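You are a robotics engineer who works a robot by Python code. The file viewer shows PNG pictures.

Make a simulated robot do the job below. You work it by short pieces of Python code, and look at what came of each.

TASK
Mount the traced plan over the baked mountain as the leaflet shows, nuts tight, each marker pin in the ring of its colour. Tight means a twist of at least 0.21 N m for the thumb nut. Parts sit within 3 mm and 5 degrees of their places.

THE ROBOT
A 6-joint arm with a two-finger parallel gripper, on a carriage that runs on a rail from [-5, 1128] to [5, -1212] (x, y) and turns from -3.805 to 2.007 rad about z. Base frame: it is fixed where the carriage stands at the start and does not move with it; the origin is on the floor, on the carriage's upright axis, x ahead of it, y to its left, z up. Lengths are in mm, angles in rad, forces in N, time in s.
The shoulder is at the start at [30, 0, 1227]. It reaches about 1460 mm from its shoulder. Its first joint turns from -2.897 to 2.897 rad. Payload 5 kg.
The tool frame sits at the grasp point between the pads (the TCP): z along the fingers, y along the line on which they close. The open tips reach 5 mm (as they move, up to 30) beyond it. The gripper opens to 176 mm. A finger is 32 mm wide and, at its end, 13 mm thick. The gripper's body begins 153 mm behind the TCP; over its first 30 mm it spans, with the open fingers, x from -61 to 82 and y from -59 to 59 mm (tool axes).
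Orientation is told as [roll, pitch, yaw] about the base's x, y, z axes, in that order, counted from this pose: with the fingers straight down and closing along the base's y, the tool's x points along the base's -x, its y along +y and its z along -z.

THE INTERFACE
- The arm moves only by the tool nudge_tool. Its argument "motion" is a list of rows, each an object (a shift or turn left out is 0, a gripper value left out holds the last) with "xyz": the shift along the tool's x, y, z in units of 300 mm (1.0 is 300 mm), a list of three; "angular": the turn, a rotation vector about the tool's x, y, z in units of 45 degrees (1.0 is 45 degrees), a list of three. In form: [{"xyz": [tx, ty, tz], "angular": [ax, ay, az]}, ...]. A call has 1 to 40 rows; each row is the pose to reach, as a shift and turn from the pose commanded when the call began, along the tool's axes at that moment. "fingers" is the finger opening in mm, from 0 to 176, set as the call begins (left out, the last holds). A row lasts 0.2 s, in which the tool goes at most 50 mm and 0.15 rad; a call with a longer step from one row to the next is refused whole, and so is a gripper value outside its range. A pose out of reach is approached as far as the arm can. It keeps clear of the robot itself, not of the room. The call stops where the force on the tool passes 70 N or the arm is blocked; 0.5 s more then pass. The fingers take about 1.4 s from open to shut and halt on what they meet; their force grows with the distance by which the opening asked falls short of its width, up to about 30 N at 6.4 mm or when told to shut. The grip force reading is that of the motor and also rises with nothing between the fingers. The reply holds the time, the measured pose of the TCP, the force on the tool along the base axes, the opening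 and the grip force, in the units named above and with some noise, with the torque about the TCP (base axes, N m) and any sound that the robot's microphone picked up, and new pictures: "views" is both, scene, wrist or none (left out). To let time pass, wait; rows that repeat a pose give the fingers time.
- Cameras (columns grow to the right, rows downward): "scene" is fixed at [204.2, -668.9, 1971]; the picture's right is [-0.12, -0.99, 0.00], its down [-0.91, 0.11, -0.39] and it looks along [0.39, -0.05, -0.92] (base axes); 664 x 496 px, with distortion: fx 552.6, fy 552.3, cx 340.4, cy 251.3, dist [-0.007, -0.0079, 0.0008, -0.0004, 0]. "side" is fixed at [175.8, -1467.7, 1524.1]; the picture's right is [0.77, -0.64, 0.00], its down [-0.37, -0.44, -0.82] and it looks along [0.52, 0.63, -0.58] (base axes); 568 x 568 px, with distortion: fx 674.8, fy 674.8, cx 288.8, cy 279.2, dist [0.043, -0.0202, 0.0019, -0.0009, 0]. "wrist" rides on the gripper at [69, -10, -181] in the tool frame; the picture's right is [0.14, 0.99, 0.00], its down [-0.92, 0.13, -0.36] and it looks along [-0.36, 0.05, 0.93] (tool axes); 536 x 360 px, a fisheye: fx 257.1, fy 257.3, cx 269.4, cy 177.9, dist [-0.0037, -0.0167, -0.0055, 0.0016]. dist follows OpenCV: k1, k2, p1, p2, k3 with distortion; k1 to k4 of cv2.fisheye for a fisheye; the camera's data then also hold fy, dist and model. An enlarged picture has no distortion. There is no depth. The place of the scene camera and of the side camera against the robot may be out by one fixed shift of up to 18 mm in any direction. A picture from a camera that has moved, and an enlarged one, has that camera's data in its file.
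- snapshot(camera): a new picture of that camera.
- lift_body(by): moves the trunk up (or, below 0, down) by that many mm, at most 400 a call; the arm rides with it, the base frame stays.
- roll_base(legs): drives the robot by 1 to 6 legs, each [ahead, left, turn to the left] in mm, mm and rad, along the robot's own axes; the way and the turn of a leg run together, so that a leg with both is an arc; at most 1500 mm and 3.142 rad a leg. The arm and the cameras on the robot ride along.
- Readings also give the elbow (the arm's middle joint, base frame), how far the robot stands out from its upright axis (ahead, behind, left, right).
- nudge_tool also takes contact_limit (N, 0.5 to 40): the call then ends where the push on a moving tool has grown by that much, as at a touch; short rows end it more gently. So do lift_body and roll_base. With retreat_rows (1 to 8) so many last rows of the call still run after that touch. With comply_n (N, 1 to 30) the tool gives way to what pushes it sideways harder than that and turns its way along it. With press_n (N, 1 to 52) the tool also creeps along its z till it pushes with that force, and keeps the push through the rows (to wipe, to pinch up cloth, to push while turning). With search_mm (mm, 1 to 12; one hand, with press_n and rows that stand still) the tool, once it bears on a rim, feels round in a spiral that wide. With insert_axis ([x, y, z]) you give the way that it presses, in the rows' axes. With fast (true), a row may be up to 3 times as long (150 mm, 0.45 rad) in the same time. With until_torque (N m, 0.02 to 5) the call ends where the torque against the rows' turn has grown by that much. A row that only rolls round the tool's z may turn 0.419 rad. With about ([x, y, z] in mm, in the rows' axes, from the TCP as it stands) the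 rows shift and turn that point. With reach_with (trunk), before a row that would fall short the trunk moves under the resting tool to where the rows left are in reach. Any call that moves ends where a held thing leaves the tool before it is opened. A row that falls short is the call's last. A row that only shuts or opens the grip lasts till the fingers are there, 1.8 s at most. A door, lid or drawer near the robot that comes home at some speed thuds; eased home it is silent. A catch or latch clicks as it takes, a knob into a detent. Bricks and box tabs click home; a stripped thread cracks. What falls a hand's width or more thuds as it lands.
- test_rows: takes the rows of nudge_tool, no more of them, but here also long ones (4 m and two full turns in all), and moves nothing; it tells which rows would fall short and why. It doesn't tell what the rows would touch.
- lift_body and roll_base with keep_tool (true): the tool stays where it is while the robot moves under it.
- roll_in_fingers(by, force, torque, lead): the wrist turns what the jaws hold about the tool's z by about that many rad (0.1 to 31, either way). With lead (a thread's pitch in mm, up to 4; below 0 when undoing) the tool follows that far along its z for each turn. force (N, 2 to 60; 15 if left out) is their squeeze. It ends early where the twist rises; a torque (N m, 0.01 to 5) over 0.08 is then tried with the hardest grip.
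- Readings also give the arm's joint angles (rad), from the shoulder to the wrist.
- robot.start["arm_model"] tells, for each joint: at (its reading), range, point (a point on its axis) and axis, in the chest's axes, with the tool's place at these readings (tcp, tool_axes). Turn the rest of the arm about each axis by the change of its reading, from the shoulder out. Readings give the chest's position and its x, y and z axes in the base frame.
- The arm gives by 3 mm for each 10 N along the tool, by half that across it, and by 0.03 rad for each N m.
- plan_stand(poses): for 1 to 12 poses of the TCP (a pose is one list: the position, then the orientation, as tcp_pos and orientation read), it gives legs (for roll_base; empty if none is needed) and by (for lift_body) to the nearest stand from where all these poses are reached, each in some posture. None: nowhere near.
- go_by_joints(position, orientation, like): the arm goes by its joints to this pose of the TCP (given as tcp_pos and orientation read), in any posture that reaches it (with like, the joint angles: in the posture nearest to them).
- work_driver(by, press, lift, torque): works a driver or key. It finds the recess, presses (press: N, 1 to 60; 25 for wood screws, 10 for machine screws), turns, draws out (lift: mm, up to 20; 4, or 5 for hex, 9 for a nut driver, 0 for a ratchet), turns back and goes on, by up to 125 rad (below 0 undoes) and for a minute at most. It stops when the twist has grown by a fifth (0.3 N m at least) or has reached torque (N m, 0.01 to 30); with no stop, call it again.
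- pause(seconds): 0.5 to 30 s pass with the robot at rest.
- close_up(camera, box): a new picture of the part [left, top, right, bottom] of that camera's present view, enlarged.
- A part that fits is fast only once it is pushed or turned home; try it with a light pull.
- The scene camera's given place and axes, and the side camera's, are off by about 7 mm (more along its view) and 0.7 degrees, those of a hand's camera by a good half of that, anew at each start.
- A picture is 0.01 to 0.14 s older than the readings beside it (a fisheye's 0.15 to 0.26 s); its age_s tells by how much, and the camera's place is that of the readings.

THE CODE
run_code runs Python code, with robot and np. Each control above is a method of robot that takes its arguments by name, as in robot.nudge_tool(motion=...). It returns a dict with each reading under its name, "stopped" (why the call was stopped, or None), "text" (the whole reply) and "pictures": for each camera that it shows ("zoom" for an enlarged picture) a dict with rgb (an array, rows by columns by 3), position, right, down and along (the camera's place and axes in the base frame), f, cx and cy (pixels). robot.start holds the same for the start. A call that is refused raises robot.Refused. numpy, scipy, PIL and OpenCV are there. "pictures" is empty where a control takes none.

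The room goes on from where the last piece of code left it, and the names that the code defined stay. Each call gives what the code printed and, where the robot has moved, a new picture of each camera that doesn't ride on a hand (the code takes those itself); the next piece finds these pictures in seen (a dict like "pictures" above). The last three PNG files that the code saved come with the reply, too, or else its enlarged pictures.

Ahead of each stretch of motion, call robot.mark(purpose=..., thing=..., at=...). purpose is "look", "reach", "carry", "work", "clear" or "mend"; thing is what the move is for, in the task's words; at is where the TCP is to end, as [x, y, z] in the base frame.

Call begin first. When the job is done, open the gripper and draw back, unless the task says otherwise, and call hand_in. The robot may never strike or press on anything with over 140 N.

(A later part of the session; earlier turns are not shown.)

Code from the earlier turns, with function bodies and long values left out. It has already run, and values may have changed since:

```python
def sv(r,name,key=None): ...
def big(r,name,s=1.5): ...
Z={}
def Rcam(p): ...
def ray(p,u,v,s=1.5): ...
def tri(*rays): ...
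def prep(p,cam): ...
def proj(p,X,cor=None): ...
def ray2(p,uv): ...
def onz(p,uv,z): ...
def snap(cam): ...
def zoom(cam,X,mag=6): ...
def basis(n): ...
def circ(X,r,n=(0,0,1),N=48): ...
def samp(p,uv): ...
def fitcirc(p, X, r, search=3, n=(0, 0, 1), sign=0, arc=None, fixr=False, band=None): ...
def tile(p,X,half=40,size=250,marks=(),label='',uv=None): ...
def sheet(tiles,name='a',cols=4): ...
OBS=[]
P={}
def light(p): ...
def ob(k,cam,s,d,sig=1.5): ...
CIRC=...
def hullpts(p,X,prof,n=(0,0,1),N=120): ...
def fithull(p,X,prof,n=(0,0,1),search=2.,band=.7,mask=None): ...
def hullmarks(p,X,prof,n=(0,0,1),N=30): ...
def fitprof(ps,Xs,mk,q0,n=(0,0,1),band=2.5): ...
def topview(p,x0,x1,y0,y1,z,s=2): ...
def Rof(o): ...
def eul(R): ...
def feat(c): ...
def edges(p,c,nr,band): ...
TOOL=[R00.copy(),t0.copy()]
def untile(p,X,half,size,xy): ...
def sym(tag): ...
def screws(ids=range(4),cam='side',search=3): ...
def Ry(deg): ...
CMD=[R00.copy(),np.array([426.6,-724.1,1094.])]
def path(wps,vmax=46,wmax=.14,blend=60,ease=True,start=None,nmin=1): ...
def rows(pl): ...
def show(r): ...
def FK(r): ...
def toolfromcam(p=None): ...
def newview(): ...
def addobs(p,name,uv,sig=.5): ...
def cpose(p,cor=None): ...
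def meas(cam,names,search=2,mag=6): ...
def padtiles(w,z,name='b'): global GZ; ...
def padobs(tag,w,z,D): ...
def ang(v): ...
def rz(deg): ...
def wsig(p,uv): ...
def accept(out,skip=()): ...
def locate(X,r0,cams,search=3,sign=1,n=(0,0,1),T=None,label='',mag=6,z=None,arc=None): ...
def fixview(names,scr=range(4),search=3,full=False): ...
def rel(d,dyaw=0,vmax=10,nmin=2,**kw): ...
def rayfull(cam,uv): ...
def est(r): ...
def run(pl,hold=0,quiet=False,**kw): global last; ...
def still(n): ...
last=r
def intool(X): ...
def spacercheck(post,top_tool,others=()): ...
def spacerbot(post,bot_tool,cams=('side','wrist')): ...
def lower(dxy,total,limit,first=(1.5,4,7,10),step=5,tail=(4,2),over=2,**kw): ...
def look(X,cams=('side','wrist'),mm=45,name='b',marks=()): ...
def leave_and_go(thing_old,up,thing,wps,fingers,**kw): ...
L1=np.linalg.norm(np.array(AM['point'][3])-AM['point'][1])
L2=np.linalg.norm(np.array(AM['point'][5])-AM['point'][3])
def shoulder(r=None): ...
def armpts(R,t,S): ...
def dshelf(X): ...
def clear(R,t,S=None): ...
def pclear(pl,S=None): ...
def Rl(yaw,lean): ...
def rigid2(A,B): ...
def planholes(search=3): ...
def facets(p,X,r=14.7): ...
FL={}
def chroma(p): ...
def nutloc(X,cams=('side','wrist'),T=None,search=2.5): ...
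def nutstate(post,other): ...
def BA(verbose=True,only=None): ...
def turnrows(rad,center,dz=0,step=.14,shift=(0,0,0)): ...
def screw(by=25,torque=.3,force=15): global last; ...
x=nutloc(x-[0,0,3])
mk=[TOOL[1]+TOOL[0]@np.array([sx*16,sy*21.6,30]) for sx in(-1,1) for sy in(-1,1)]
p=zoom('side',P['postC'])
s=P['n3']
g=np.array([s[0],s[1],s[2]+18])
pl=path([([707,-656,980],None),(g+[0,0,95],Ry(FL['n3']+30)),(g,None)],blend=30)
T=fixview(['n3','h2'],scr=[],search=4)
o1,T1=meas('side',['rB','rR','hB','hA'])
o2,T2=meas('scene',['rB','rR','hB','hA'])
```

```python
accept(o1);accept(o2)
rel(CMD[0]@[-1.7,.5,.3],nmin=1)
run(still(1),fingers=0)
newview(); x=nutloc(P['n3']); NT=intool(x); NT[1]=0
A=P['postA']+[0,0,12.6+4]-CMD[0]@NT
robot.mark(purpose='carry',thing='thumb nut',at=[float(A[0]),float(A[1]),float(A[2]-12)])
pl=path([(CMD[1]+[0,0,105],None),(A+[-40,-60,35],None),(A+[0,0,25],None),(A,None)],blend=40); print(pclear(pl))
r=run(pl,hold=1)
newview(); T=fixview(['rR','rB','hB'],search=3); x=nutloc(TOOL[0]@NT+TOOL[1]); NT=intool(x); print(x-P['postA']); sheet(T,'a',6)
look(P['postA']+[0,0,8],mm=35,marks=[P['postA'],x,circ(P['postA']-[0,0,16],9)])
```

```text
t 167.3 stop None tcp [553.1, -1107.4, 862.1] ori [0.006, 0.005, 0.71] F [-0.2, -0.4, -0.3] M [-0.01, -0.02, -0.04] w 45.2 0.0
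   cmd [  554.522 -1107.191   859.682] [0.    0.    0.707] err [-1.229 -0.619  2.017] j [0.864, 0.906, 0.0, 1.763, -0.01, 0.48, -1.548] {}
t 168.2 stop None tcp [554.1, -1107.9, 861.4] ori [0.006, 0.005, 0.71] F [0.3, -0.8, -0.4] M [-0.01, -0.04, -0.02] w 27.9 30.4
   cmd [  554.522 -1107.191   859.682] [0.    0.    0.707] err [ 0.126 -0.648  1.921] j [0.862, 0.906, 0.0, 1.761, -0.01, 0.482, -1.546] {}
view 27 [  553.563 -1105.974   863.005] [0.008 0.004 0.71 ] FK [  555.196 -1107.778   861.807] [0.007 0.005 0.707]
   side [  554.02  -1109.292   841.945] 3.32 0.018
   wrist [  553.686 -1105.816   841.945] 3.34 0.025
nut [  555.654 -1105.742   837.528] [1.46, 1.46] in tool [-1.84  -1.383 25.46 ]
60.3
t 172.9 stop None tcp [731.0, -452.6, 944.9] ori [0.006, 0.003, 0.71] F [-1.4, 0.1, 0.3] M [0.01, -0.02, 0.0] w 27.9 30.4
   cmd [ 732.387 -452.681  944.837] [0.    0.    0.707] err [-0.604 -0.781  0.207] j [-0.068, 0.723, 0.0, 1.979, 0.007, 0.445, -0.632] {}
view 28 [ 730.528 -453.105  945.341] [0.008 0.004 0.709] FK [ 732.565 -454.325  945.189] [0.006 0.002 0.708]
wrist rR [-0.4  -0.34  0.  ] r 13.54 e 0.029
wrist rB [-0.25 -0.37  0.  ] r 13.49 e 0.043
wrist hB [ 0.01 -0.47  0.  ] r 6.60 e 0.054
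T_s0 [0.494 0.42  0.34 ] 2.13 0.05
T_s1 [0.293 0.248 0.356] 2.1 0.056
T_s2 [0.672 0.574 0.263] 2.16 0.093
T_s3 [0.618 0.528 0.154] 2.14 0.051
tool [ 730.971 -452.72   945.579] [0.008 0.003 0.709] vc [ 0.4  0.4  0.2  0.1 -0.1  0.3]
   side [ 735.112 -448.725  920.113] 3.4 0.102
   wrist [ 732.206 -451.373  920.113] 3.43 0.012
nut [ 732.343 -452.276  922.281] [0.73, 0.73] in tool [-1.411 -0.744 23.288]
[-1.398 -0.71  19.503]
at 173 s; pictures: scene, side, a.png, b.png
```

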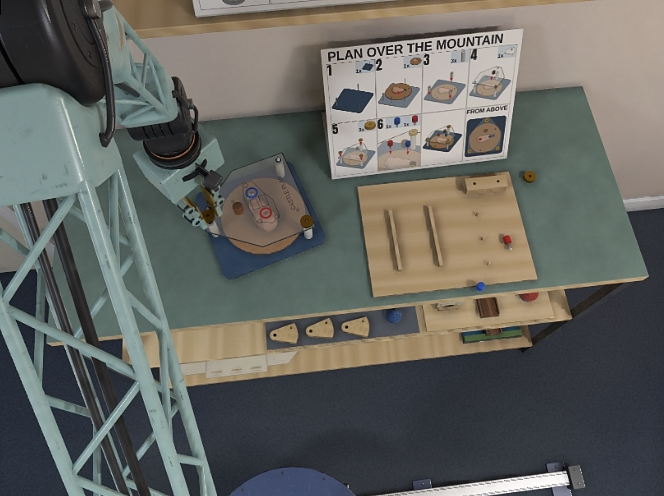

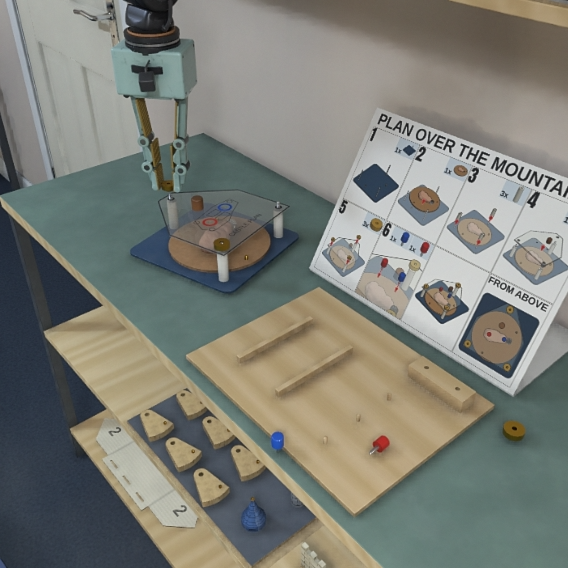

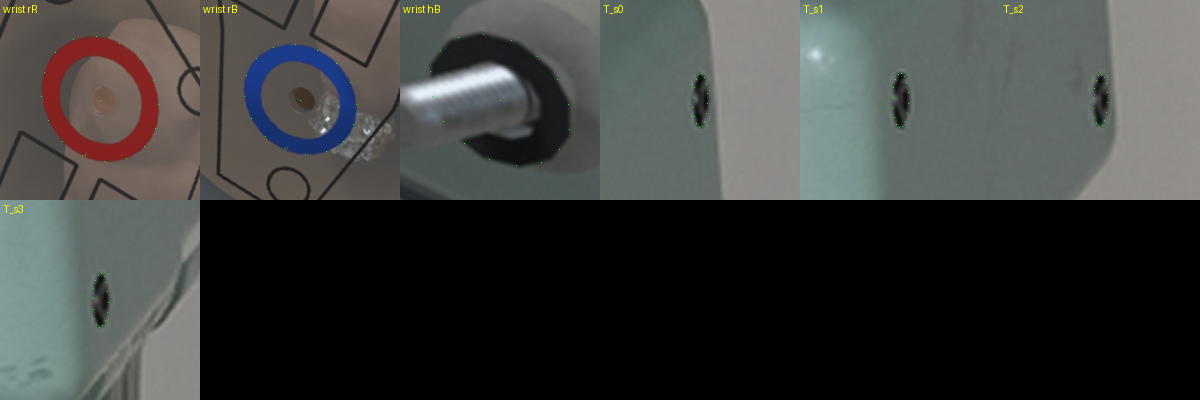

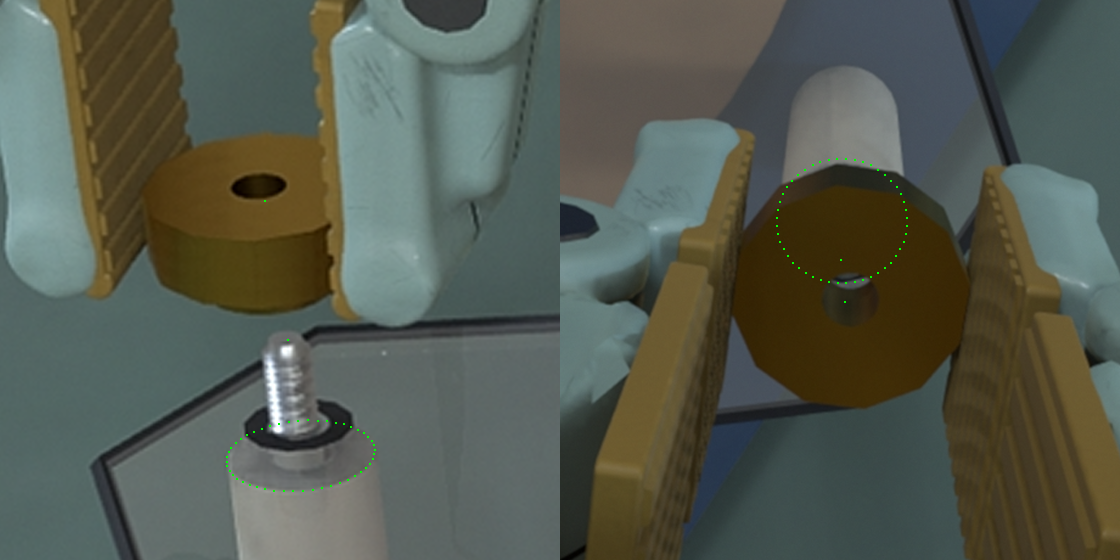

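```python
T=[]; x=nutloc(TOOL[0]@np.array([-.7,0,21])+TOOL[1],T=T,search=3.5); NT=intool(x); print(x-P['postA']); sheet(T,'a')
```

```text
side [ 731.665 -452.698  924.577] 3.26 0.041
   wrist [ 731.114 -452.621  924.577] 3.36 0.014
nut [ 731.339 -452.747  924.645] [0.26, 0.26] in tool [-0.334 -0.428 20.929]
[-2.402 -1.181 21.867]
at 173 s; pictures: a.png
```

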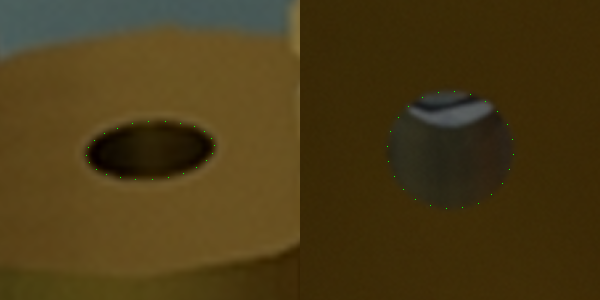

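```python
rel([1.9,.8,-7],hold=1); x=nutstate('postA',['rR','rB'])
```

```text
t 174.0 stop None tcp [732.8, -452.5, 937.4] ori [0.006, 0.005, 0.71] F [-0.6, -1.0, -2.4] M [0.03, 0.04, 0.03] w 27.9 30.0
   cmd [ 734.287 -451.881  937.837] [0.    0.    0.707] err [-0.945 -0.959 -0.247] j [-0.07, 0.735, 0.0, 1.974, 0.005, 0.442, -0.628] {}
view 29 [ 733.952 -451.86   938.08 ] [0.007 0.003 0.709] FK [ 733.883 -453.181  937.78 ] [0.007 0.006 0.708]
wrist rR [0.45 0.65 0.  ] r 13.50 e 0.029
wrist rB [0.33 0.66 0.  ] r 13.48 e 0.040
T_s0 [-0.184 -0.164  0.705] 2.13 0.09
T_s1 [-0.132 -0.119  0.652] 2.12 0.071
T_s2 [-0.018 -0.02   0.509] 2.17 0.092
T_s3 [-0.205 -0.183  0.698] 2.09 0.057
tool [ 733.625 -452.153  938.668] [0.007 0.004 0.709] vc [-0.3 -0.3  0.6 -0.5  0.6 -0.6]
   side [ 734.134 -452.001  917.735] 3.24 0.047
   wrist [ 733.73  -452.132  917.735] 3.34 0.015
nut [ 733.831 -452.239  917.898] [0.15, 0.15] in tool [-0.175 -0.341 20.768]
nut-post [ 0.039 -0.731 15.207]
at 174 s; pictures: scene, side, 548_zoom.png, 549_zoom.png, 550_zoom.png
```

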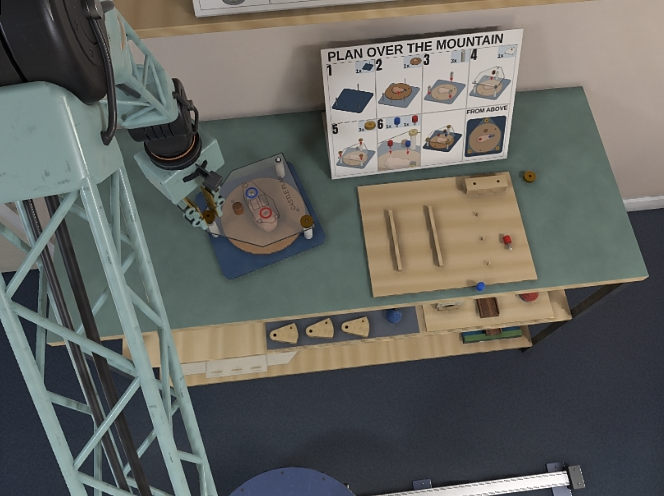

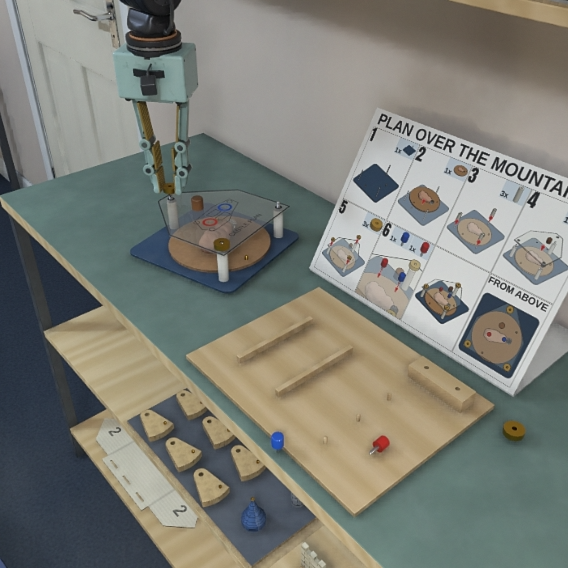

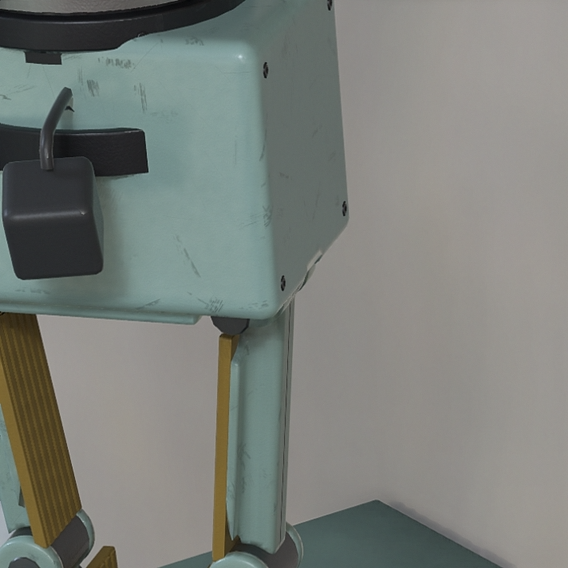

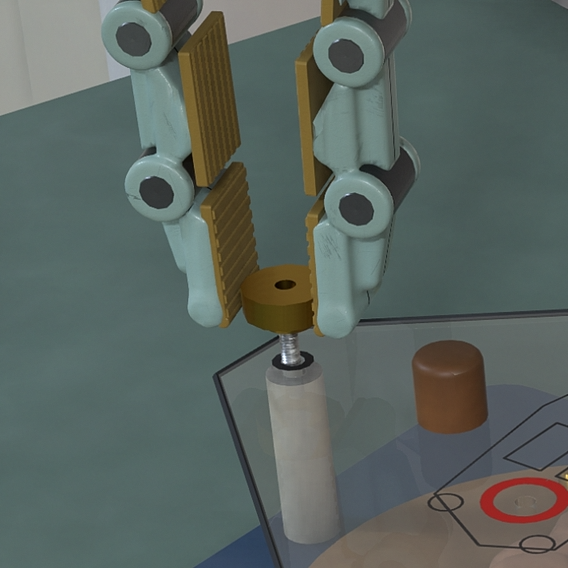

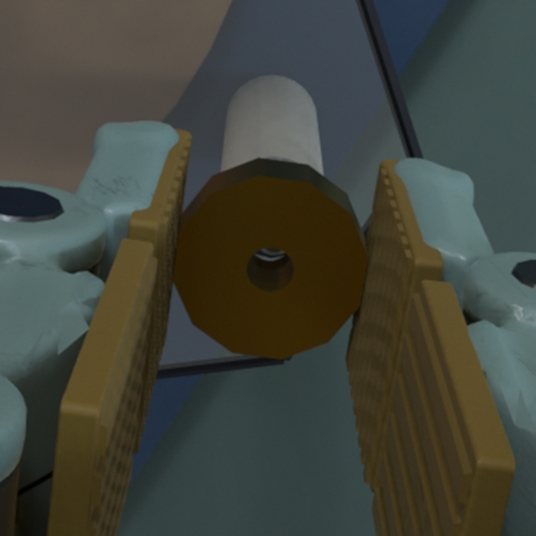

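```python
c=CMD[1].copy(); r=run([(CMD[0],c+[0,.3,-d]) for d in(1.5,3,4.5,6.5,8.5,10,11,12)],contact_limit=5)
x=nutstate('postA',['rR','rB']); look(P['postA'],mm=35)
```

```text
stopped in row 8: the force on the tool changed by as much as was asked; the commanded pose now lies on the row's line, as far along as the tool got
t 176.3 stop stopped in row 8: the force on the tool changed by as much as was asked; the commanded pose now lies on the row's line, as far along as the tool got tcp [732.6, -451.2, 927.5] ori [0.005, 0.007, 0.708] F [-1.2, 0.6, -0.4] M [0.01, -0.02, 0.03] w 27.9 30.1
   cmd [ 734.287 -451.581  927.488] [0.    0.    0.707] err [-1.002  0.167  0.   ] j [-0.072, 0.749, 0.0, 1.976, 0.005, 0.424, -0.627] {}
view 30 [ 732.612 -451.211  928.647] [0.005 0.003 0.71 ] FK [ 733.969 -451.629  927.475] [0.006 0.005 0.709]
wrist rR [-0.63 -0.7   0.  ] r 13.64 e 0.031
wrist rB [-0.27 -0.56  0.  ] r 13.60 e 0.038
T_s0 [ 2.428  2.097 -1.603] 2.12 0.08
T_s1 [ 2.06   1.779 -1.413] 2.13 0.066
T_s2 [ 2.251  1.945 -1.682] 2.16 0.093
T_s3 [ 1.966  1.699 -1.542] 2.15 0.083
tool [ 733.279 -451.005  928.032] [0.007 0.003 0.71 ] vc [ 0.7  0.2 -0.6  1.2  1.   0.2]
   side [ 733.827 -450.973  907.099] 3.28 0.035
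   wrist [ 733.426 -450.949  907.099] 3.32 0.031
nut [ 733.579 -451.043  907.169] [0.18, 0.18] in tool [-0.265 -0.362 20.86 ]
nut-post [-0.167  0.51   4.4  ]
at 176 s; pictures: scene, side, b.png
```

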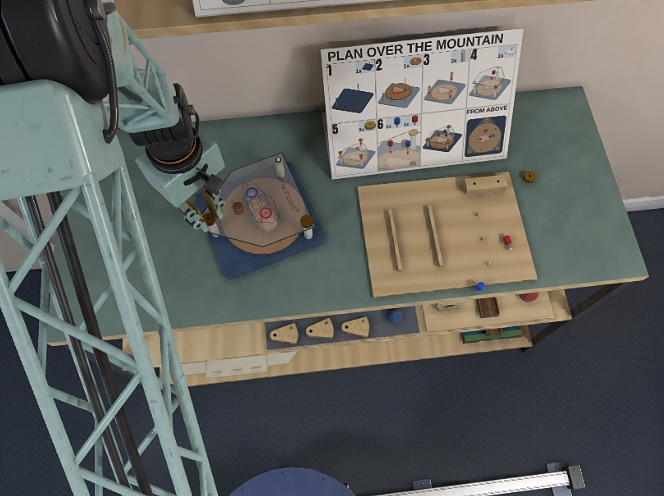

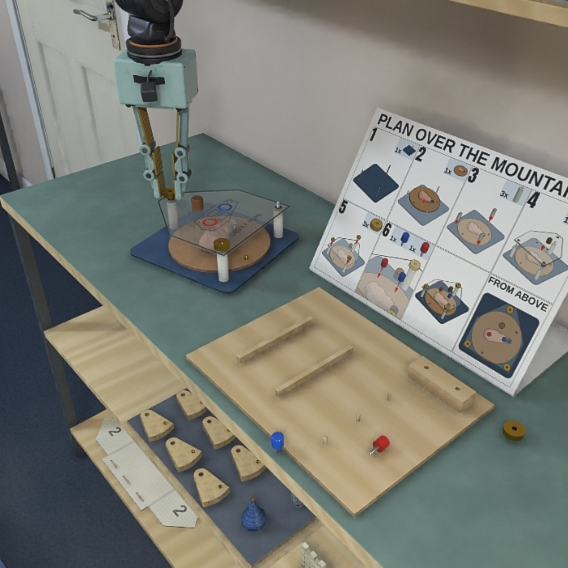

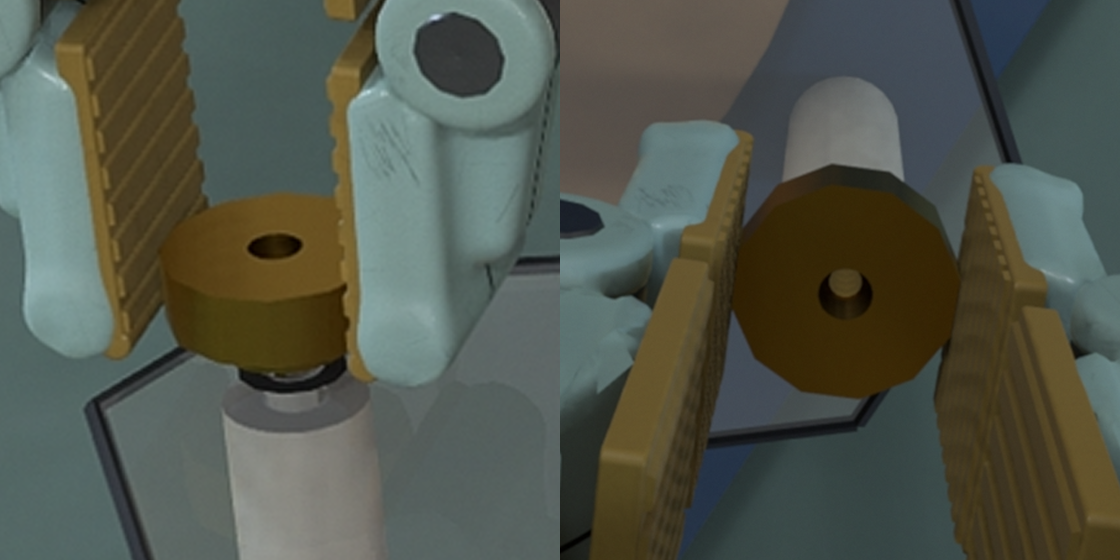

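```python
robot.mark(purpose='work',thing='thumb nut',at=[float(P['postA'][0]),float(P['postA'][1]),923.5])
r=screw(by=30); newview(); T=fixview(['rR','hB'],search=3); x=nutloc(P['postA']+[0,0,.7]); print(x-P['postA']); look(P['postA'],mm=35)
```

```text
clock: 234.5
tcp_pos: [733.0, -452.3, 923.4]
orientation: [-0.003, -0.01, -2.61]
contact_force: [-1.1, -0.5, -0.3]
mean force: [0.29, 1.06, 0.18]
moment: [0.02, -0.02, 0.0]
grip_width: 42.1
gripper_force: 0.0
joint angles: [-0.072, 0.757, 0.0, 1.976, -0.002, 0.419, 2.7]
elbow: [508.6, -470.6, 1669.5]
trunk travel left (down, up): [-194.0, 156.0]
robot x, y, heading: [2.2, -515.7, 0.016]
stands out: [811.0, 247.0, 1872.0, 930.0]
chest position: [2.4, -513.8, 1227.3]
chest axes: [[0.9999, 0.0144, 0.0], [-0.0144, 0.9999, 0.0], [0.0, 0.0, 1.0]]
fingers rolled: 25.307
strokes: 9
view 31 [ 732.918 -454.281  922.234] [-0.001 -0.011 -2.609] FK [ 733.437 -452.906  921.832] [-0.004 -0.01  -2.612]
wrist rR [-1.68  2.09  0.  ] r 13.63 e 0.158
wrist hB [ 1.34 -0.83  0.  ] r 6.62 e 0.057
T_s0 [ 0.555  0.331 -2.856] 2.42 0.252
T_s1 [-1.824 -1.07  -2.533] 3.22 0.172
T_s2 [2.157 1.269 0.573] 2.71 0.202
T_s3 [-2.228 -1.31  -1.465] 2.88 0.273
tool [ 732.681 -454.668  920.744] [-0.002 -0.011 -2.609] vc [-0.2 -0.4 -1.5  0.4  0.7  0.1]
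   side [ 733.644 -451.091  903.423] 3.28 0.053
   wrist [ 733.548 -452.684  903.423] 2.85 0.118
nut [ 733.387 -452.357  904.002] [0.39, 0.39] in tool [ 1.968 -1.596 16.725]
[-0.455 -0.929  1.279]
at 235 s; pictures: scene, side, b.png
```

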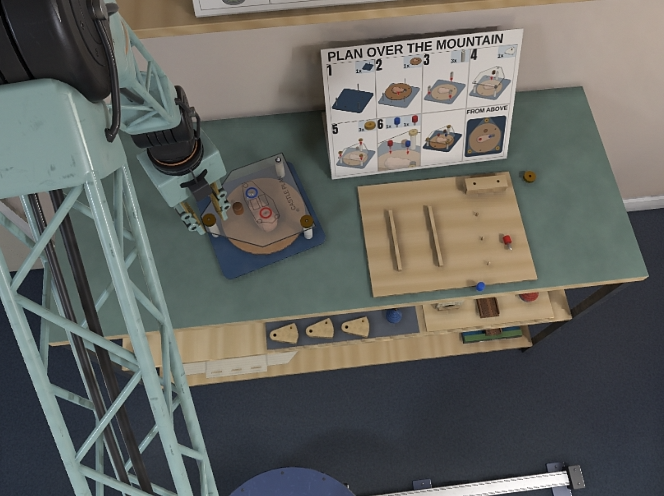

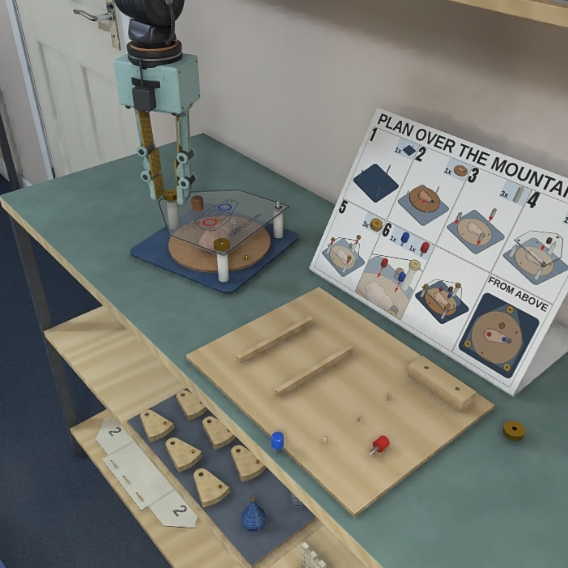

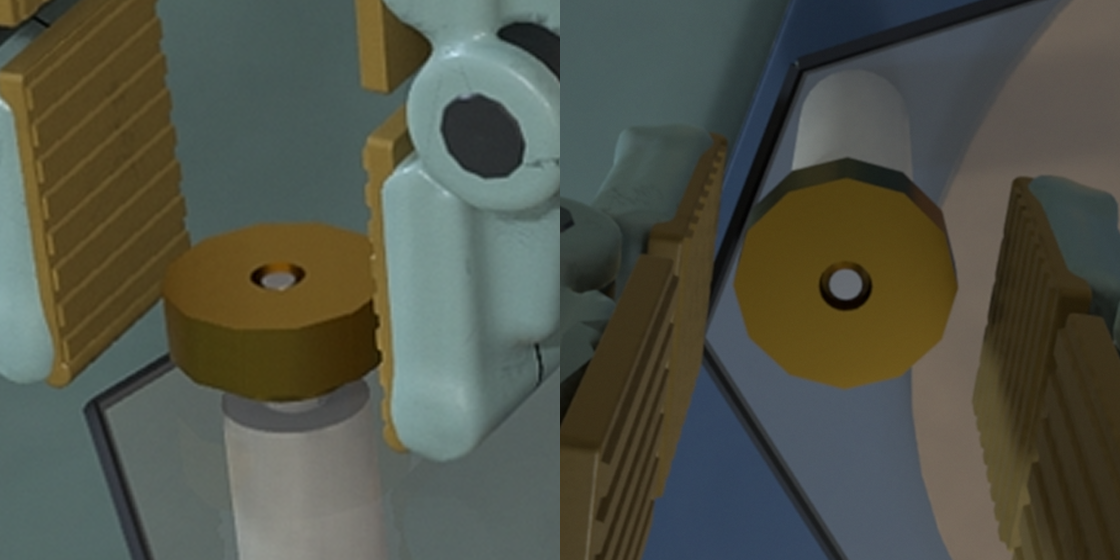

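```python
OBS[:]=[o for o in OBS if not(o[0]['view']==31)]; BA(False)
r=screw(by=8); newview(); look(P['postA'],mm=35)
print(locate(P['postA']+[0,0,.7],3.3,['side','scene'],search=1.5))
```

```text
tool [ 732.918 -454.281  922.234] [-0.001 -0.011 -2.609] vc [0. 0. 0. 0. 0. 0.]
clock: 247.7
tcp_pos: [731.8, -451.2, 920.5]
orientation: [0.006, 0.013, 0.7]
contact_force: [-0.8, -0.1, 0.5]
mean force: [-0.08, -0.39, 0.12]
moment: [0.0, 0.01, 0.05]
grip_width: 39.3
gripper_force: 0.0
joint angles: [-0.073, 0.759, 0.0, 1.974, -0.007, 0.422, -0.604]
elbow: [505.6, -471.8, 1664.5]
trunk travel left (down, up): [-194.0, 156.0]
robot x, y, heading: [2.2, -515.7, 0.016]
stands out: [803.0, 247.0, 1872.0, 930.0]
chest position: [2.4, -513.8, 1227.3]
chest axes: [[0.9999, 0.0145, 0.0], [-0.0145, 0.9999, 0.0], [0.0, 0.0, 1.0]]
fingers rolled: 0.803
strokes: 2
stopped: the twist at the wrist rose to the torque asked for
view 32 [ 732.36  -452.047  922.165] [0.004 0.013 0.7  ] FK [ 733.286 -452.78   920.887] [0.005 0.012 0.698]
    side [ 733.46 -451.5   903.47] r 3.31 e 0.042
    scene [ 733.69 -451.32  903.47] r 3.30 e 0.022
 [ 733.66 -451.29  903.36] [0.08, 0.08]
[ 733.657 -451.29   903.365]
at 248 s; pictures: scene, side, b.png
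```

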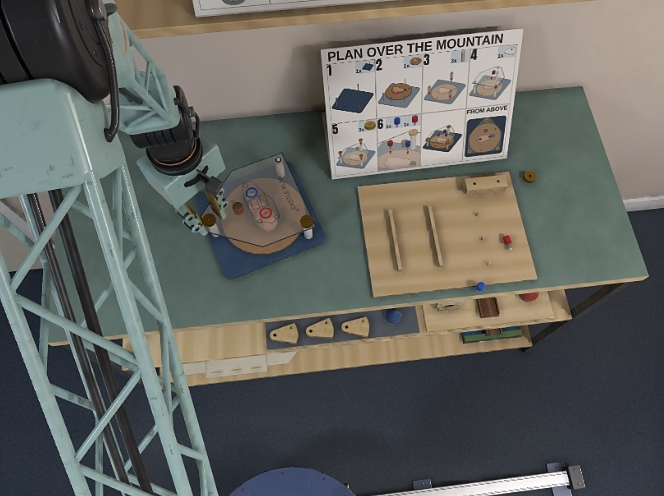

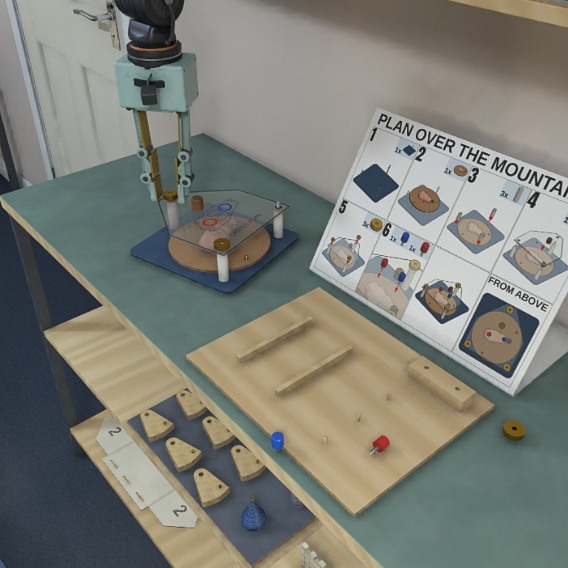

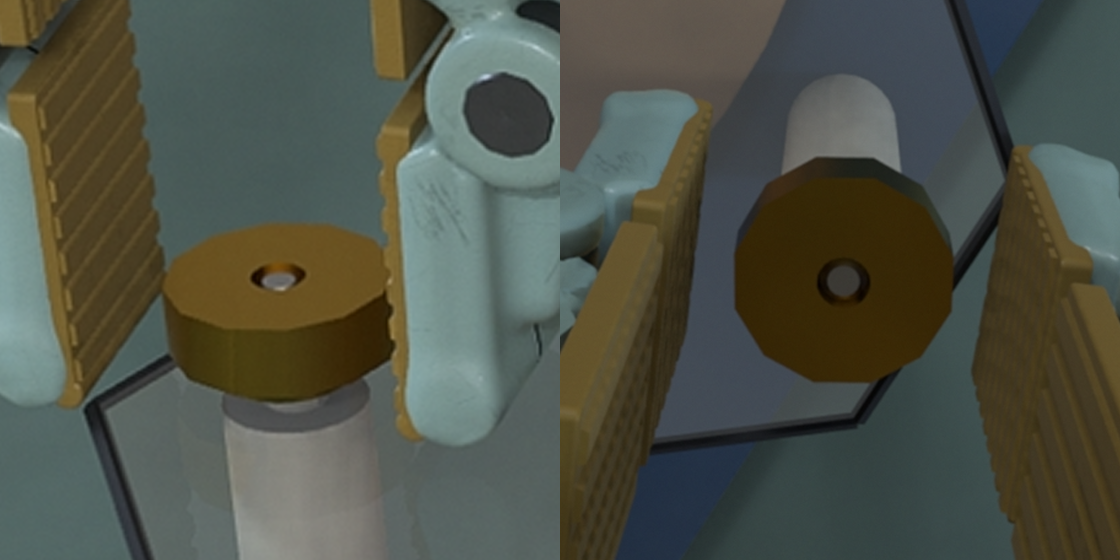

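```python
o,d1=ray2(Z['sh2'],np.array((0,109))/2); _,d2=ray2(Z['sh2'],np.array((1000,24))/2); nrm=np.cross(d1,d2)
for uv in[(210,1),(850,152)]:
    o2,d=ray2(Z['sh1'],np.array(uv)/1.5); print('shelf edge',o2+d*((o-o2)@nrm)/(d@nrm))
def clear2(R,t,S):
    W,E,side,d=armpts(R,t,S); u=(E-W)/L2; n=np.cross(side,u); n*=np.sign(n[2]); s=np.linspace(30,L2,120); h=np.interp(s,[0,80,250,L2],[27,30,45,60])
    box=min(dshelf(W+np.outer(s,u)+np.outer(h,n+k*1.15*side)).min() for k in(-1,0,1))
    s=np.linspace(0,250,100); axd=dshelf(W+np.outer(s,u)).min()
    return dict(d=round(d),slope=round(np.degrees(np.arcsin(u[2])),1),box=round(box,1),axis=round(axd,1),wrist=round(dshelf(W)[0],1))
print(shoulder(),L1,L2)
for dz in(0,-190):
    for y in(-513,-200,-60,0,30,60,90):
        print(dz,y,clear2(Ry(35),np.array([870,-606.4,937]),np.array([30,y,1227.3+dz])),clear2(Ry(35),np.array([870,-606.4,926]),np.array([30,y,1227.3+dz])))
```

```text
shelf edge [ 830.615 -962.965 1323.801]
shelf edge [  830.961 -1113.418  1323.969]
[  32.397 -513.365 1227.3  ] 651.1769191241348 472.55167971344684
0 -513 {'d': 846, 'slope': np.float64(47.0), 'box': np.float64(0.0), 'axis': np.float64(8.9), 'wrist': np.float64(54.0)} {'d': 846, 'slope': np.float64(47.8), 'box': np.float64(0.0), 'axis': np.float64(15.3), 'wrist': np.float64(65.0)}
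0 -200 {'d': 934, 'slope': np.float64(37.8), 'box': np.float64(0.0), 'axis': np.float64(16.1), 'wrist': np.float64(54.0)} {'d': 934, 'slope': np.float64(38.6), 'box': np.float64(0.0), 'axis': np.float64(23.5), 'wrist': np.float64(65.0)}
0 -60 {'d': 1003, 'slope': np.float64(29.4), 'box': np.float64(0.0), 'axis': np.float64(23.6), 'wrist': np.float64(54.0)} {'d': 1003, 'slope': np.float64(30.1), 'box': np.float64(0.0), 'axis': np.float64(31.9), 'wrist': np.float64(65.0)}
0 0 {'d': 1037, 'slope': np.float64(24.5), 'box': np.float64(0.0), 'axis': np.float64(28.5), 'wrist': np.float64(54.0)} {'d': 1036, 'slope': np.float64(25.1), 'box': np.float64(0.0), 'axis': np.float64(37.2), 'wrist': np.float64(65.0)}
0 30 {'d': 1055, 'slope': np.float64(21.5), 'box': np.float64(0.0), 'axis': np.float64(31.5), 'wrist': np.float64(54.0)} {'d': 1054, 'slope': np.float64(22.2), 'box': np.float64(0.9), 'axis': np.float64(40.6), 'wrist': np.float64(65.0)}
0 60 {'d': 1073, 'slope': np.float64(18.1), 'box': np.float64(0.0), 'axis': np.float64(35.2), 'wrist': np.float64(54.0)} {'d': 1073, 'slope': np.float64(18.7), 'box': np.float64(5.3), 'axis': np.float64(44.5), 'wrist': np.float64(65.0)}
0 90 {'d': 1092, 'slope': np.float64(13.8), 'box': np.float64(2.7), 'axis': np.float64(39.9), 'wrist': np.float64(54.0)} {'d': 1092, 'slope': np.float64(14.5), 'box': np.float64(11.4), 'axis': np.float64(49.5), 'wrist': np.float64(65.0)}
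-190 -513 {'d': 877, 'slope': np.float64(31.3), 'box': np.float64(0.0), 'axis': np.float64(26.2), 'wrist': np.float64(54.0)} {'d': 874, 'slope': np.float64(32.3), 'box': np.float64(2.8), 'axis': np.float64(34.4), 'wrist': np.float64(65.0)}
-190 -200 {'d': 962, 'slope': np.float64(23.2), 'box': np.float64(0.0), 'axis': np.float64(32.4), 'wrist': np.float64(54.0)} {'d': 959, 'slope': np.float64(24.1), 'box': np.float64(5.0), 'axis': np.float64(41.3), 'wrist': np.float64(65.0)}
-190 -60 {'d': 1029, 'slope': np.float64(15.0), 'box': np.float64(4.6), 'axis': np.float64(39.8), 'wrist': np.float64(54.0)} {'d': 1026, 'slope': np.float64(16.0), 'box': np.float64(13.0), 'axis': np.float64(49.2), 'wrist': np.float64(65.0)}
-190 0 {'d': 1062, 'slope': np.float64(9.9), 'box': np.float64(10.6), 'axis': np.float64(44.8), 'wrist': np.float64(54.0)} {'d': 1059, 'slope': np.float64(10.9), 'box': np.float64(19.4), 'axis': np.float64(54.4), 'wrist': np.float64(65.0)}
-190 30 {'d': 1079, 'slope': np.float64(6.6), 'box': np.float64(14.9), 'axis': np.float64(48.0), 'wrist': np.float64(54.0)} {'d': 1077, 'slope': np.float64(7.7), 'box': np.float64(23.8), 'axis': np.float64(57.7), 'wrist': np.float64(65.0)}
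-190 60 {'d': 1097, 'slope': np.float64(2.4), 'box': np.float64(20.7), 'axis': np.float64(51.9), 'wrist': np.float64(54.0)} {'d': 1095, 'slope': np.float64(3.6), 'box': np.float64(29.7), 'axis': np.float64(61.7), 'wrist': np.float64(65.0)}
-190 90 {'d': 1116, 'slope': np.float64(-4.0), 'box': np.float64(28.0), 'axis': np.float64(54.0), 'wrist': np.float64(54.0)} {'d': 1113, 'slope': np.float64(-2.4), 'box': np.float64(38.1), 'axis': np.float64(65.0), 'wrist': np.float64(65.0)}
at 248 s; pictures: none, as the robot has not moved
```

```python
s=P['n1']; g=np.array([s[0],s[1],s[2]+17]); R4=Ry(FL['n1']+30)
pl=path([([733,-452,980],None),([745,-1000,975],R4),(g+[-10,0,60],None),(g+[0,0,16],None)],blend=30); print(len(pl),pclear(pl)); assert pclear(pl)>15
robot.mark(purpose='reach',thing='thumb nut',at=[float(v) for v in g])
r=run(pl,hold=1)
newview(); T=fixview(['n1','h2','h1'],scr=[],search=4); print(intool(P['n1'])); sheet(T,'a')
look(P['n1'],mm=50,marks=[[TOOL[1]+TOOL[0]@np.array([sx*16,sy*20.2,29.7]) for sx in(-1,1) for sy in(-1,1)]])
```

```text
21 22.5
t 252.6 stop None tcp [801.3, -1185.8, 869.2] ori [0.007, 0.009, 0.604] F [-0.3, 1.1, -0.8] M [-0.04, 0.02, -0.03] w 39.3 0.0
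   cmd [  799.276 -1185.15    867.103] [0.    0.    0.602] err [ 2.518 -0.772  1.737] j [0.73, 1.173, 0.0, 1.016, -0.01, 0.963, -1.314] {}
view 33 [  802.531 -1184.908   870.117] [0.007 0.01  0.605] FK [  802.288 -1186.044   868.48 ] [0.008 0.011 0.604]
wrist n1 [0.01 2.29 0.  ] r 3.31 e 0.009
wrist h2 [0.19 0.97 0.  ] r 3.42 e 0.170
wrist h1 [-0.07  2.62  0.  ] r 3.33 e 0.049
tool [  802.595 -1186.623   869.814] [0.007 0.01  0.605] vc [ 0.1 -1.7 -0.3 -0.5 -0.  -0.1]
[ 1.426  3.191 35.471]
at 253 s; pictures: scene, side, a.png, b.png
```

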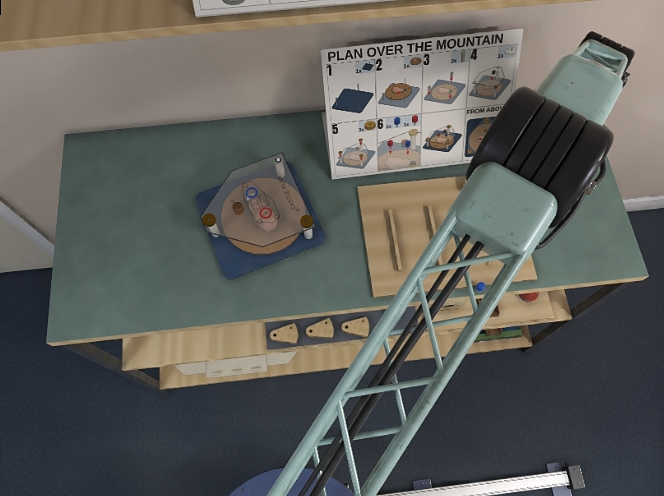

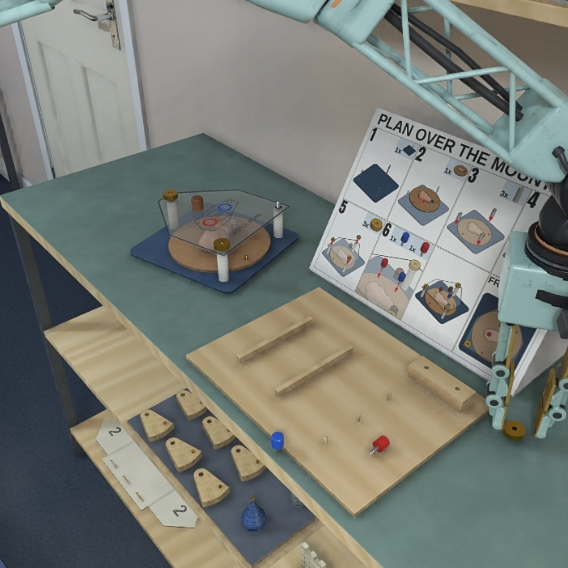

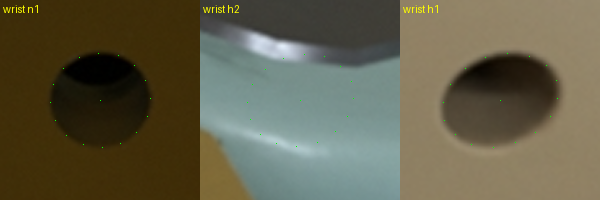

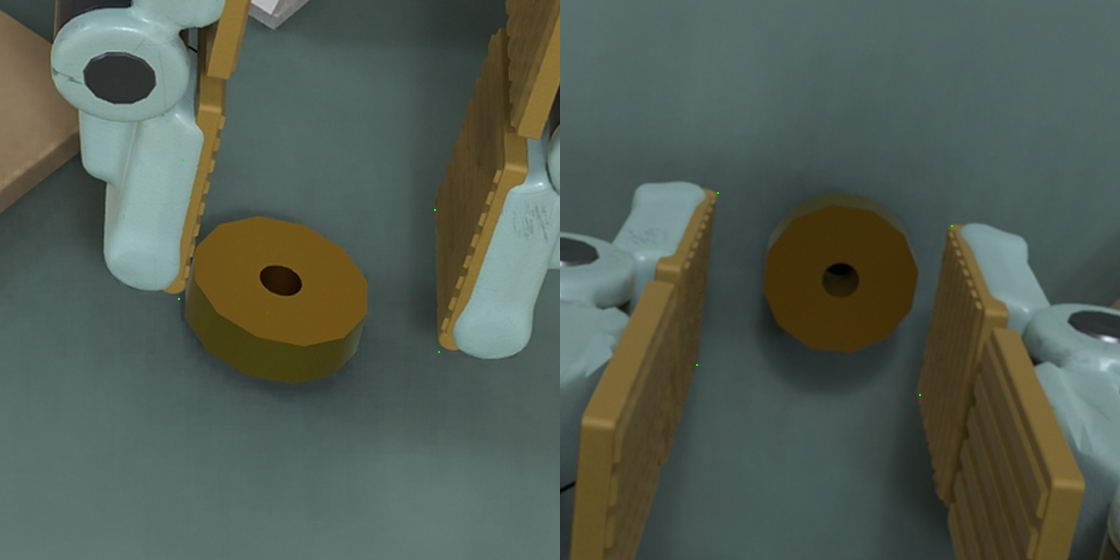

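```python
CMD[:]=[Rof([.006,.008,.604]),np.array([802.3,-1186.3,869.8])]
run(path([(CMD[1]+CMD[0]@[.9,2.7,17.3],R4)],vmax=8,ease=False),hold=1)
newview(); T=fixview(['n1','h1'],scr=[],search=4); print(intool(P['n1']))
look(P['n1'],mm=50,marks=[[TOOL[1]+TOOL[0]@np.array([sx*16,sy*20.2,29.7]) for sx in(-1,1) for sy in(-1,1)]])
```

```text
t 253.5 stop None tcp [798.7, -1184.3, 851.0] ori [0.004, 0.006, 0.606] F [0.0, 0.1, -0.2] M [0.01, 0.0, -0.01] w 39.3 0.0
   cmd [  799.853 -1184.582   852.524] [0.    0.    0.602] err [-0.203  0.366 -0.878] j [0.731, 1.18, 0.0, 1.038, -0.005, 0.925, -1.319] {}
view 34 [  798.588 -1183.089   853.516] [0.004 0.003 0.608] FK [  800.6   -1184.133   852.293] [0.    0.004 0.605]
wrist n1 [-2.47  1.26  0.  ] r 3.27 e 0.011
wrist h1 [-2.5  -0.46  0.  ] r 3.28 e 0.036
tool [  800.379 -1184.171   854.479] [0.005 0.003 0.607] vc [ 1.8 -1.1  1.   1.1  0.  -0.4]
[ 1.424  0.484 20.056]
at 253 s; pictures: scene, side, b.png
```

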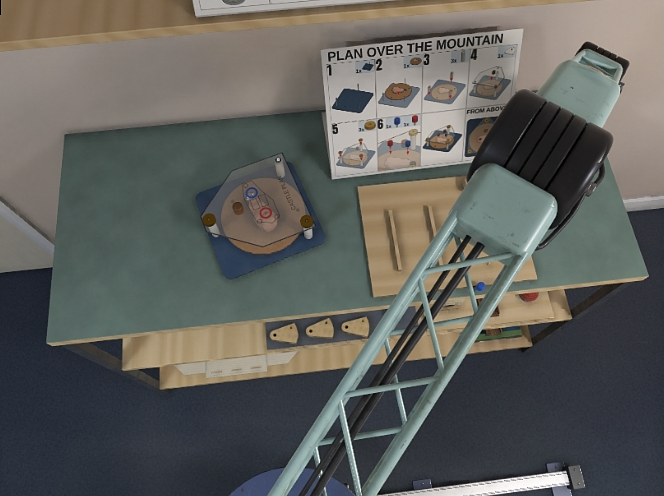

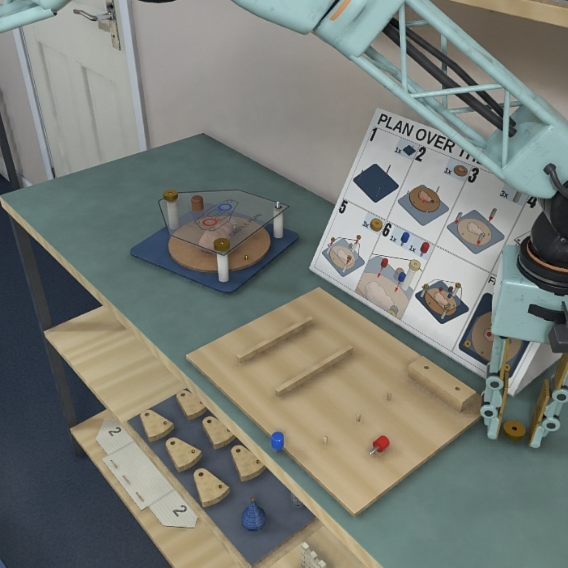

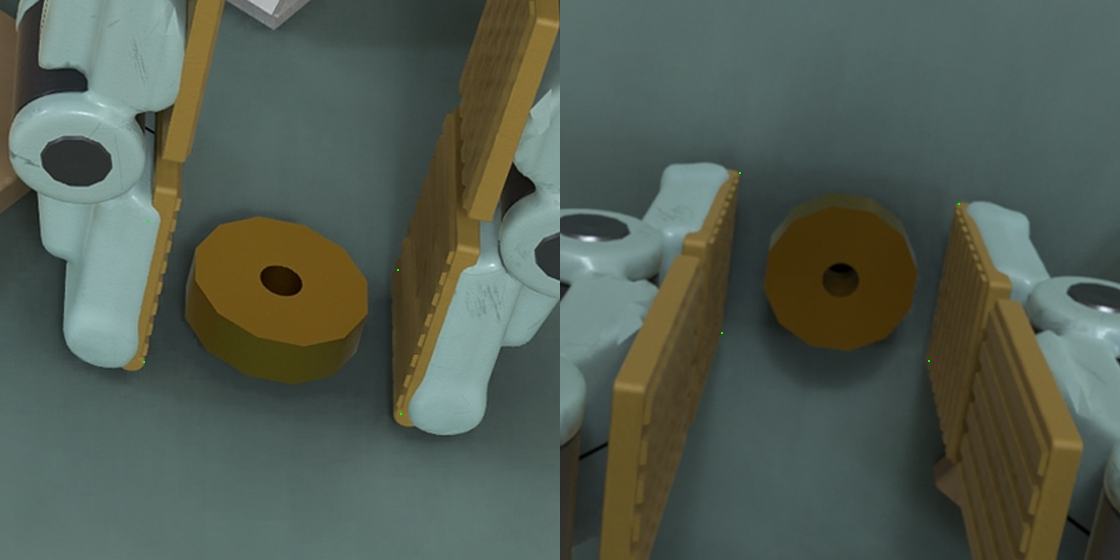

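```python
run([(CMD[0],CMD[1]+CMD[0]@[.9,0,0])],fingers=0)
robot.mark(purpose='carry',thing='thumb nut',at=[float(P['postB'][0]),float(P['postB'][1]),926])
pl=path([(CMD[1]+[0,0,45],None),([745,-1180,955],None)],blend=25,vmax=36); print(pclear(pl)); assert pclear(pl)>15
run(pl)
r=robot.lift_body(by=-192,keep_tool=True); last=r; print(r['text'])
```

```text
t 254.2 stop None tcp [796.6, -1183.1, 850.1] ori [0.002, 0.004, 0.606] F [0.6, -0.2, 0.1] M [0.0, 0.02, -0.01] w 26.1 29.6
   cmd [  799.111 -1185.092   852.524] [0.    0.    0.602] err [-1.838  1.286 -2.057] j [0.733, 1.18, 0.0, 1.042, -0.005, 0.923, -1.319] {}
29.9
t 255.8 stop None tcp [743.1, -1177.7, 954.8] ori [0.002, 0.004, 0.606] F [-0.3, 0.8, -0.2] M [0.01, -0.02, 0.01] w 26.1 29.5
   cmd [  745. -1180.   955.] [0.    0.    0.602] err [-0.851  2.334 -0.481] j [0.764, 1.009, 0.0, 1.21, -0.003, 0.927, -1.353] {}
clock: 259.2
tcp_pos: [744.5, -1177.6, 955.4]
orientation: [0.001, 0.004, 0.607]
contact_force: [0.1, 0.0, 0.4]
moment: [0.04, -0.03, -0.01]
grip_width: 26.1
gripper_force: 29.5
joint angles: [0.764, 0.866, 0.0, 1.094, -0.003, 1.185, -1.353]
elbow: [415.7, -870.4, 1426.1]
trunk travel left (down, up): [-2.0, 348.0]
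robot x, y, heading: [2.2, -515.7, 0.016]
stands out: [801.0, 247.0, 1872.0, 930.0]
chest position: [1.6, -513.7, 1036.5]
chest axes: [[0.9999, 0.0145, 0.0], [-0.0145, 0.9999, 0.0], [0.0, 0.0, 1.0]]
at 259 s; pictures: scene, side
```

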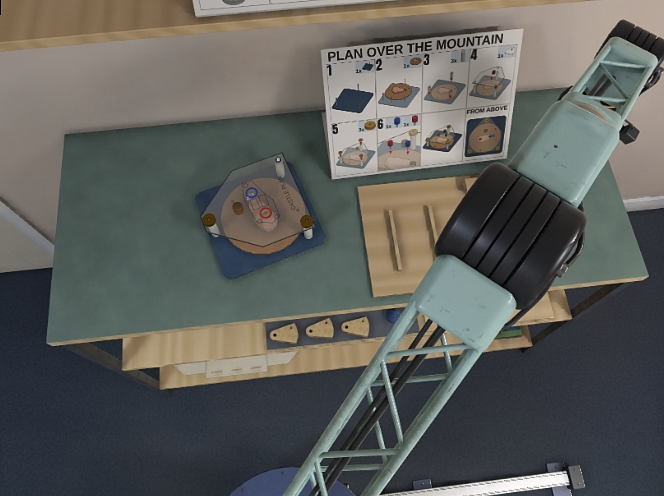

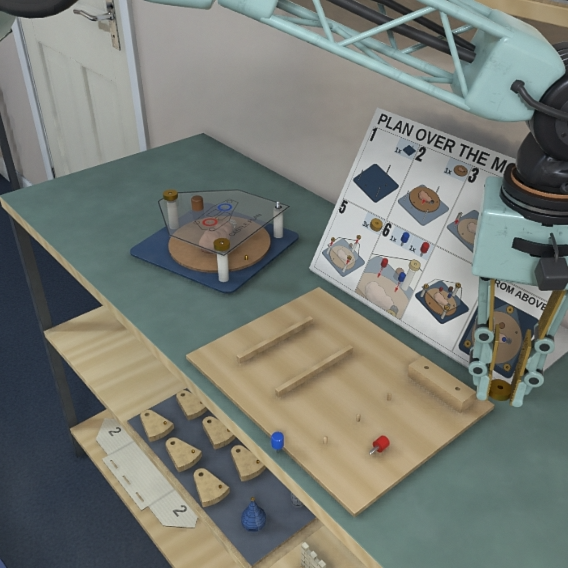

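```python
r=robot.roll_base(legs=[[5.6,550,0]]); last=r; print(r['text'])
newview(); T=fixview(['rR','rB','hB','postB'],search=4); sheet(T,'a')
x=nutloc(TOOL[0]@np.array([0,0,18.5])+TOOL[1],search=3.5); NT=intool(x)
print(shoulder(),clear2(R4,P['postB']+[0,0,12.6+2.5+NT[2]],shoulder()))
look(x,mm=35)
```

```text
clock: 262.4
tcp_pos: [744.7, -620.7, 953.4]
orientation: [-0.002, 0.005, 0.609]
contact_force: [0.3, 0.1, -0.9]
moment: [-0.1, -0.08, 0.01]
grip_width: 26.1
gripper_force: 29.4
joint angles: [0.764, 0.866, 0.0, 1.096, -0.007, 1.182, -1.353]
elbow: [412.7, -315.0, 1423.3]
trunk travel left (down, up): [-4.0, 346.0]
robot x, y, heading: [-1.2, 41.7, 0.014]
stands out: [801.0, 247.0, 1318.0, 1485.0]
chest position: [-0.4, 42.1, 1037.8]
chest axes: [[0.9998, 0.0189, 0.0002], [-0.0189, 0.9998, -0.0002], [-0.0002, 0.0002, 1.0]]
view 35 [ 745.187 -621.354  954.466] [0.001 0.005 0.612] FK [ 744.964 -620.151  953.947] [0.001 0.007 0.61 ]
wrist rR [ 4.63 -3.02  0.  ] r 13.09 e 0.250
wrist rB [-2.95  3.49  0.  ] r 12.95 e 0.201
wrist hB [2.31 0.12 0.  ] r 6.12 e 0.374
wrist postB [-2.99  0.38 -2.15] r -0.17 e 0.257
T_s0 [-2.113 -1.483  1.322] 2.13 0.078
T_s1 [-2.178 -1.529  1.508] 2.12 0.096
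T_s2 [-1.924 -1.351  1.402] 2.13 0.088
T_s3 [-2.044 -1.435  1.617] 2.14 0.066
tool [ 744.903 -620.951  954.849] [-0.     0.005  0.611] vc [-0.3  0.4  0.4 -1.2 -0.5 -0.2]
   side [ 746.03  -620.623  936.35 ] 3.32 0.03
   wrist [ 745.691 -620.753  936.35 ] 3.39 0.011
nut [ 745.742 -620.852  936.53 ] [0.11, 0.11] in tool [-0.841 -0.399 18.315]
[  29.594   42.667 1037.806] {'d': 1087, 'slope': np.float64(5.0), 'box': np.float64(17.7), 'axis': np.float64(50.1), 'wrist': np.float64(54.6)}
at 262 s; pictures: scene, side, a.png, b.png
```

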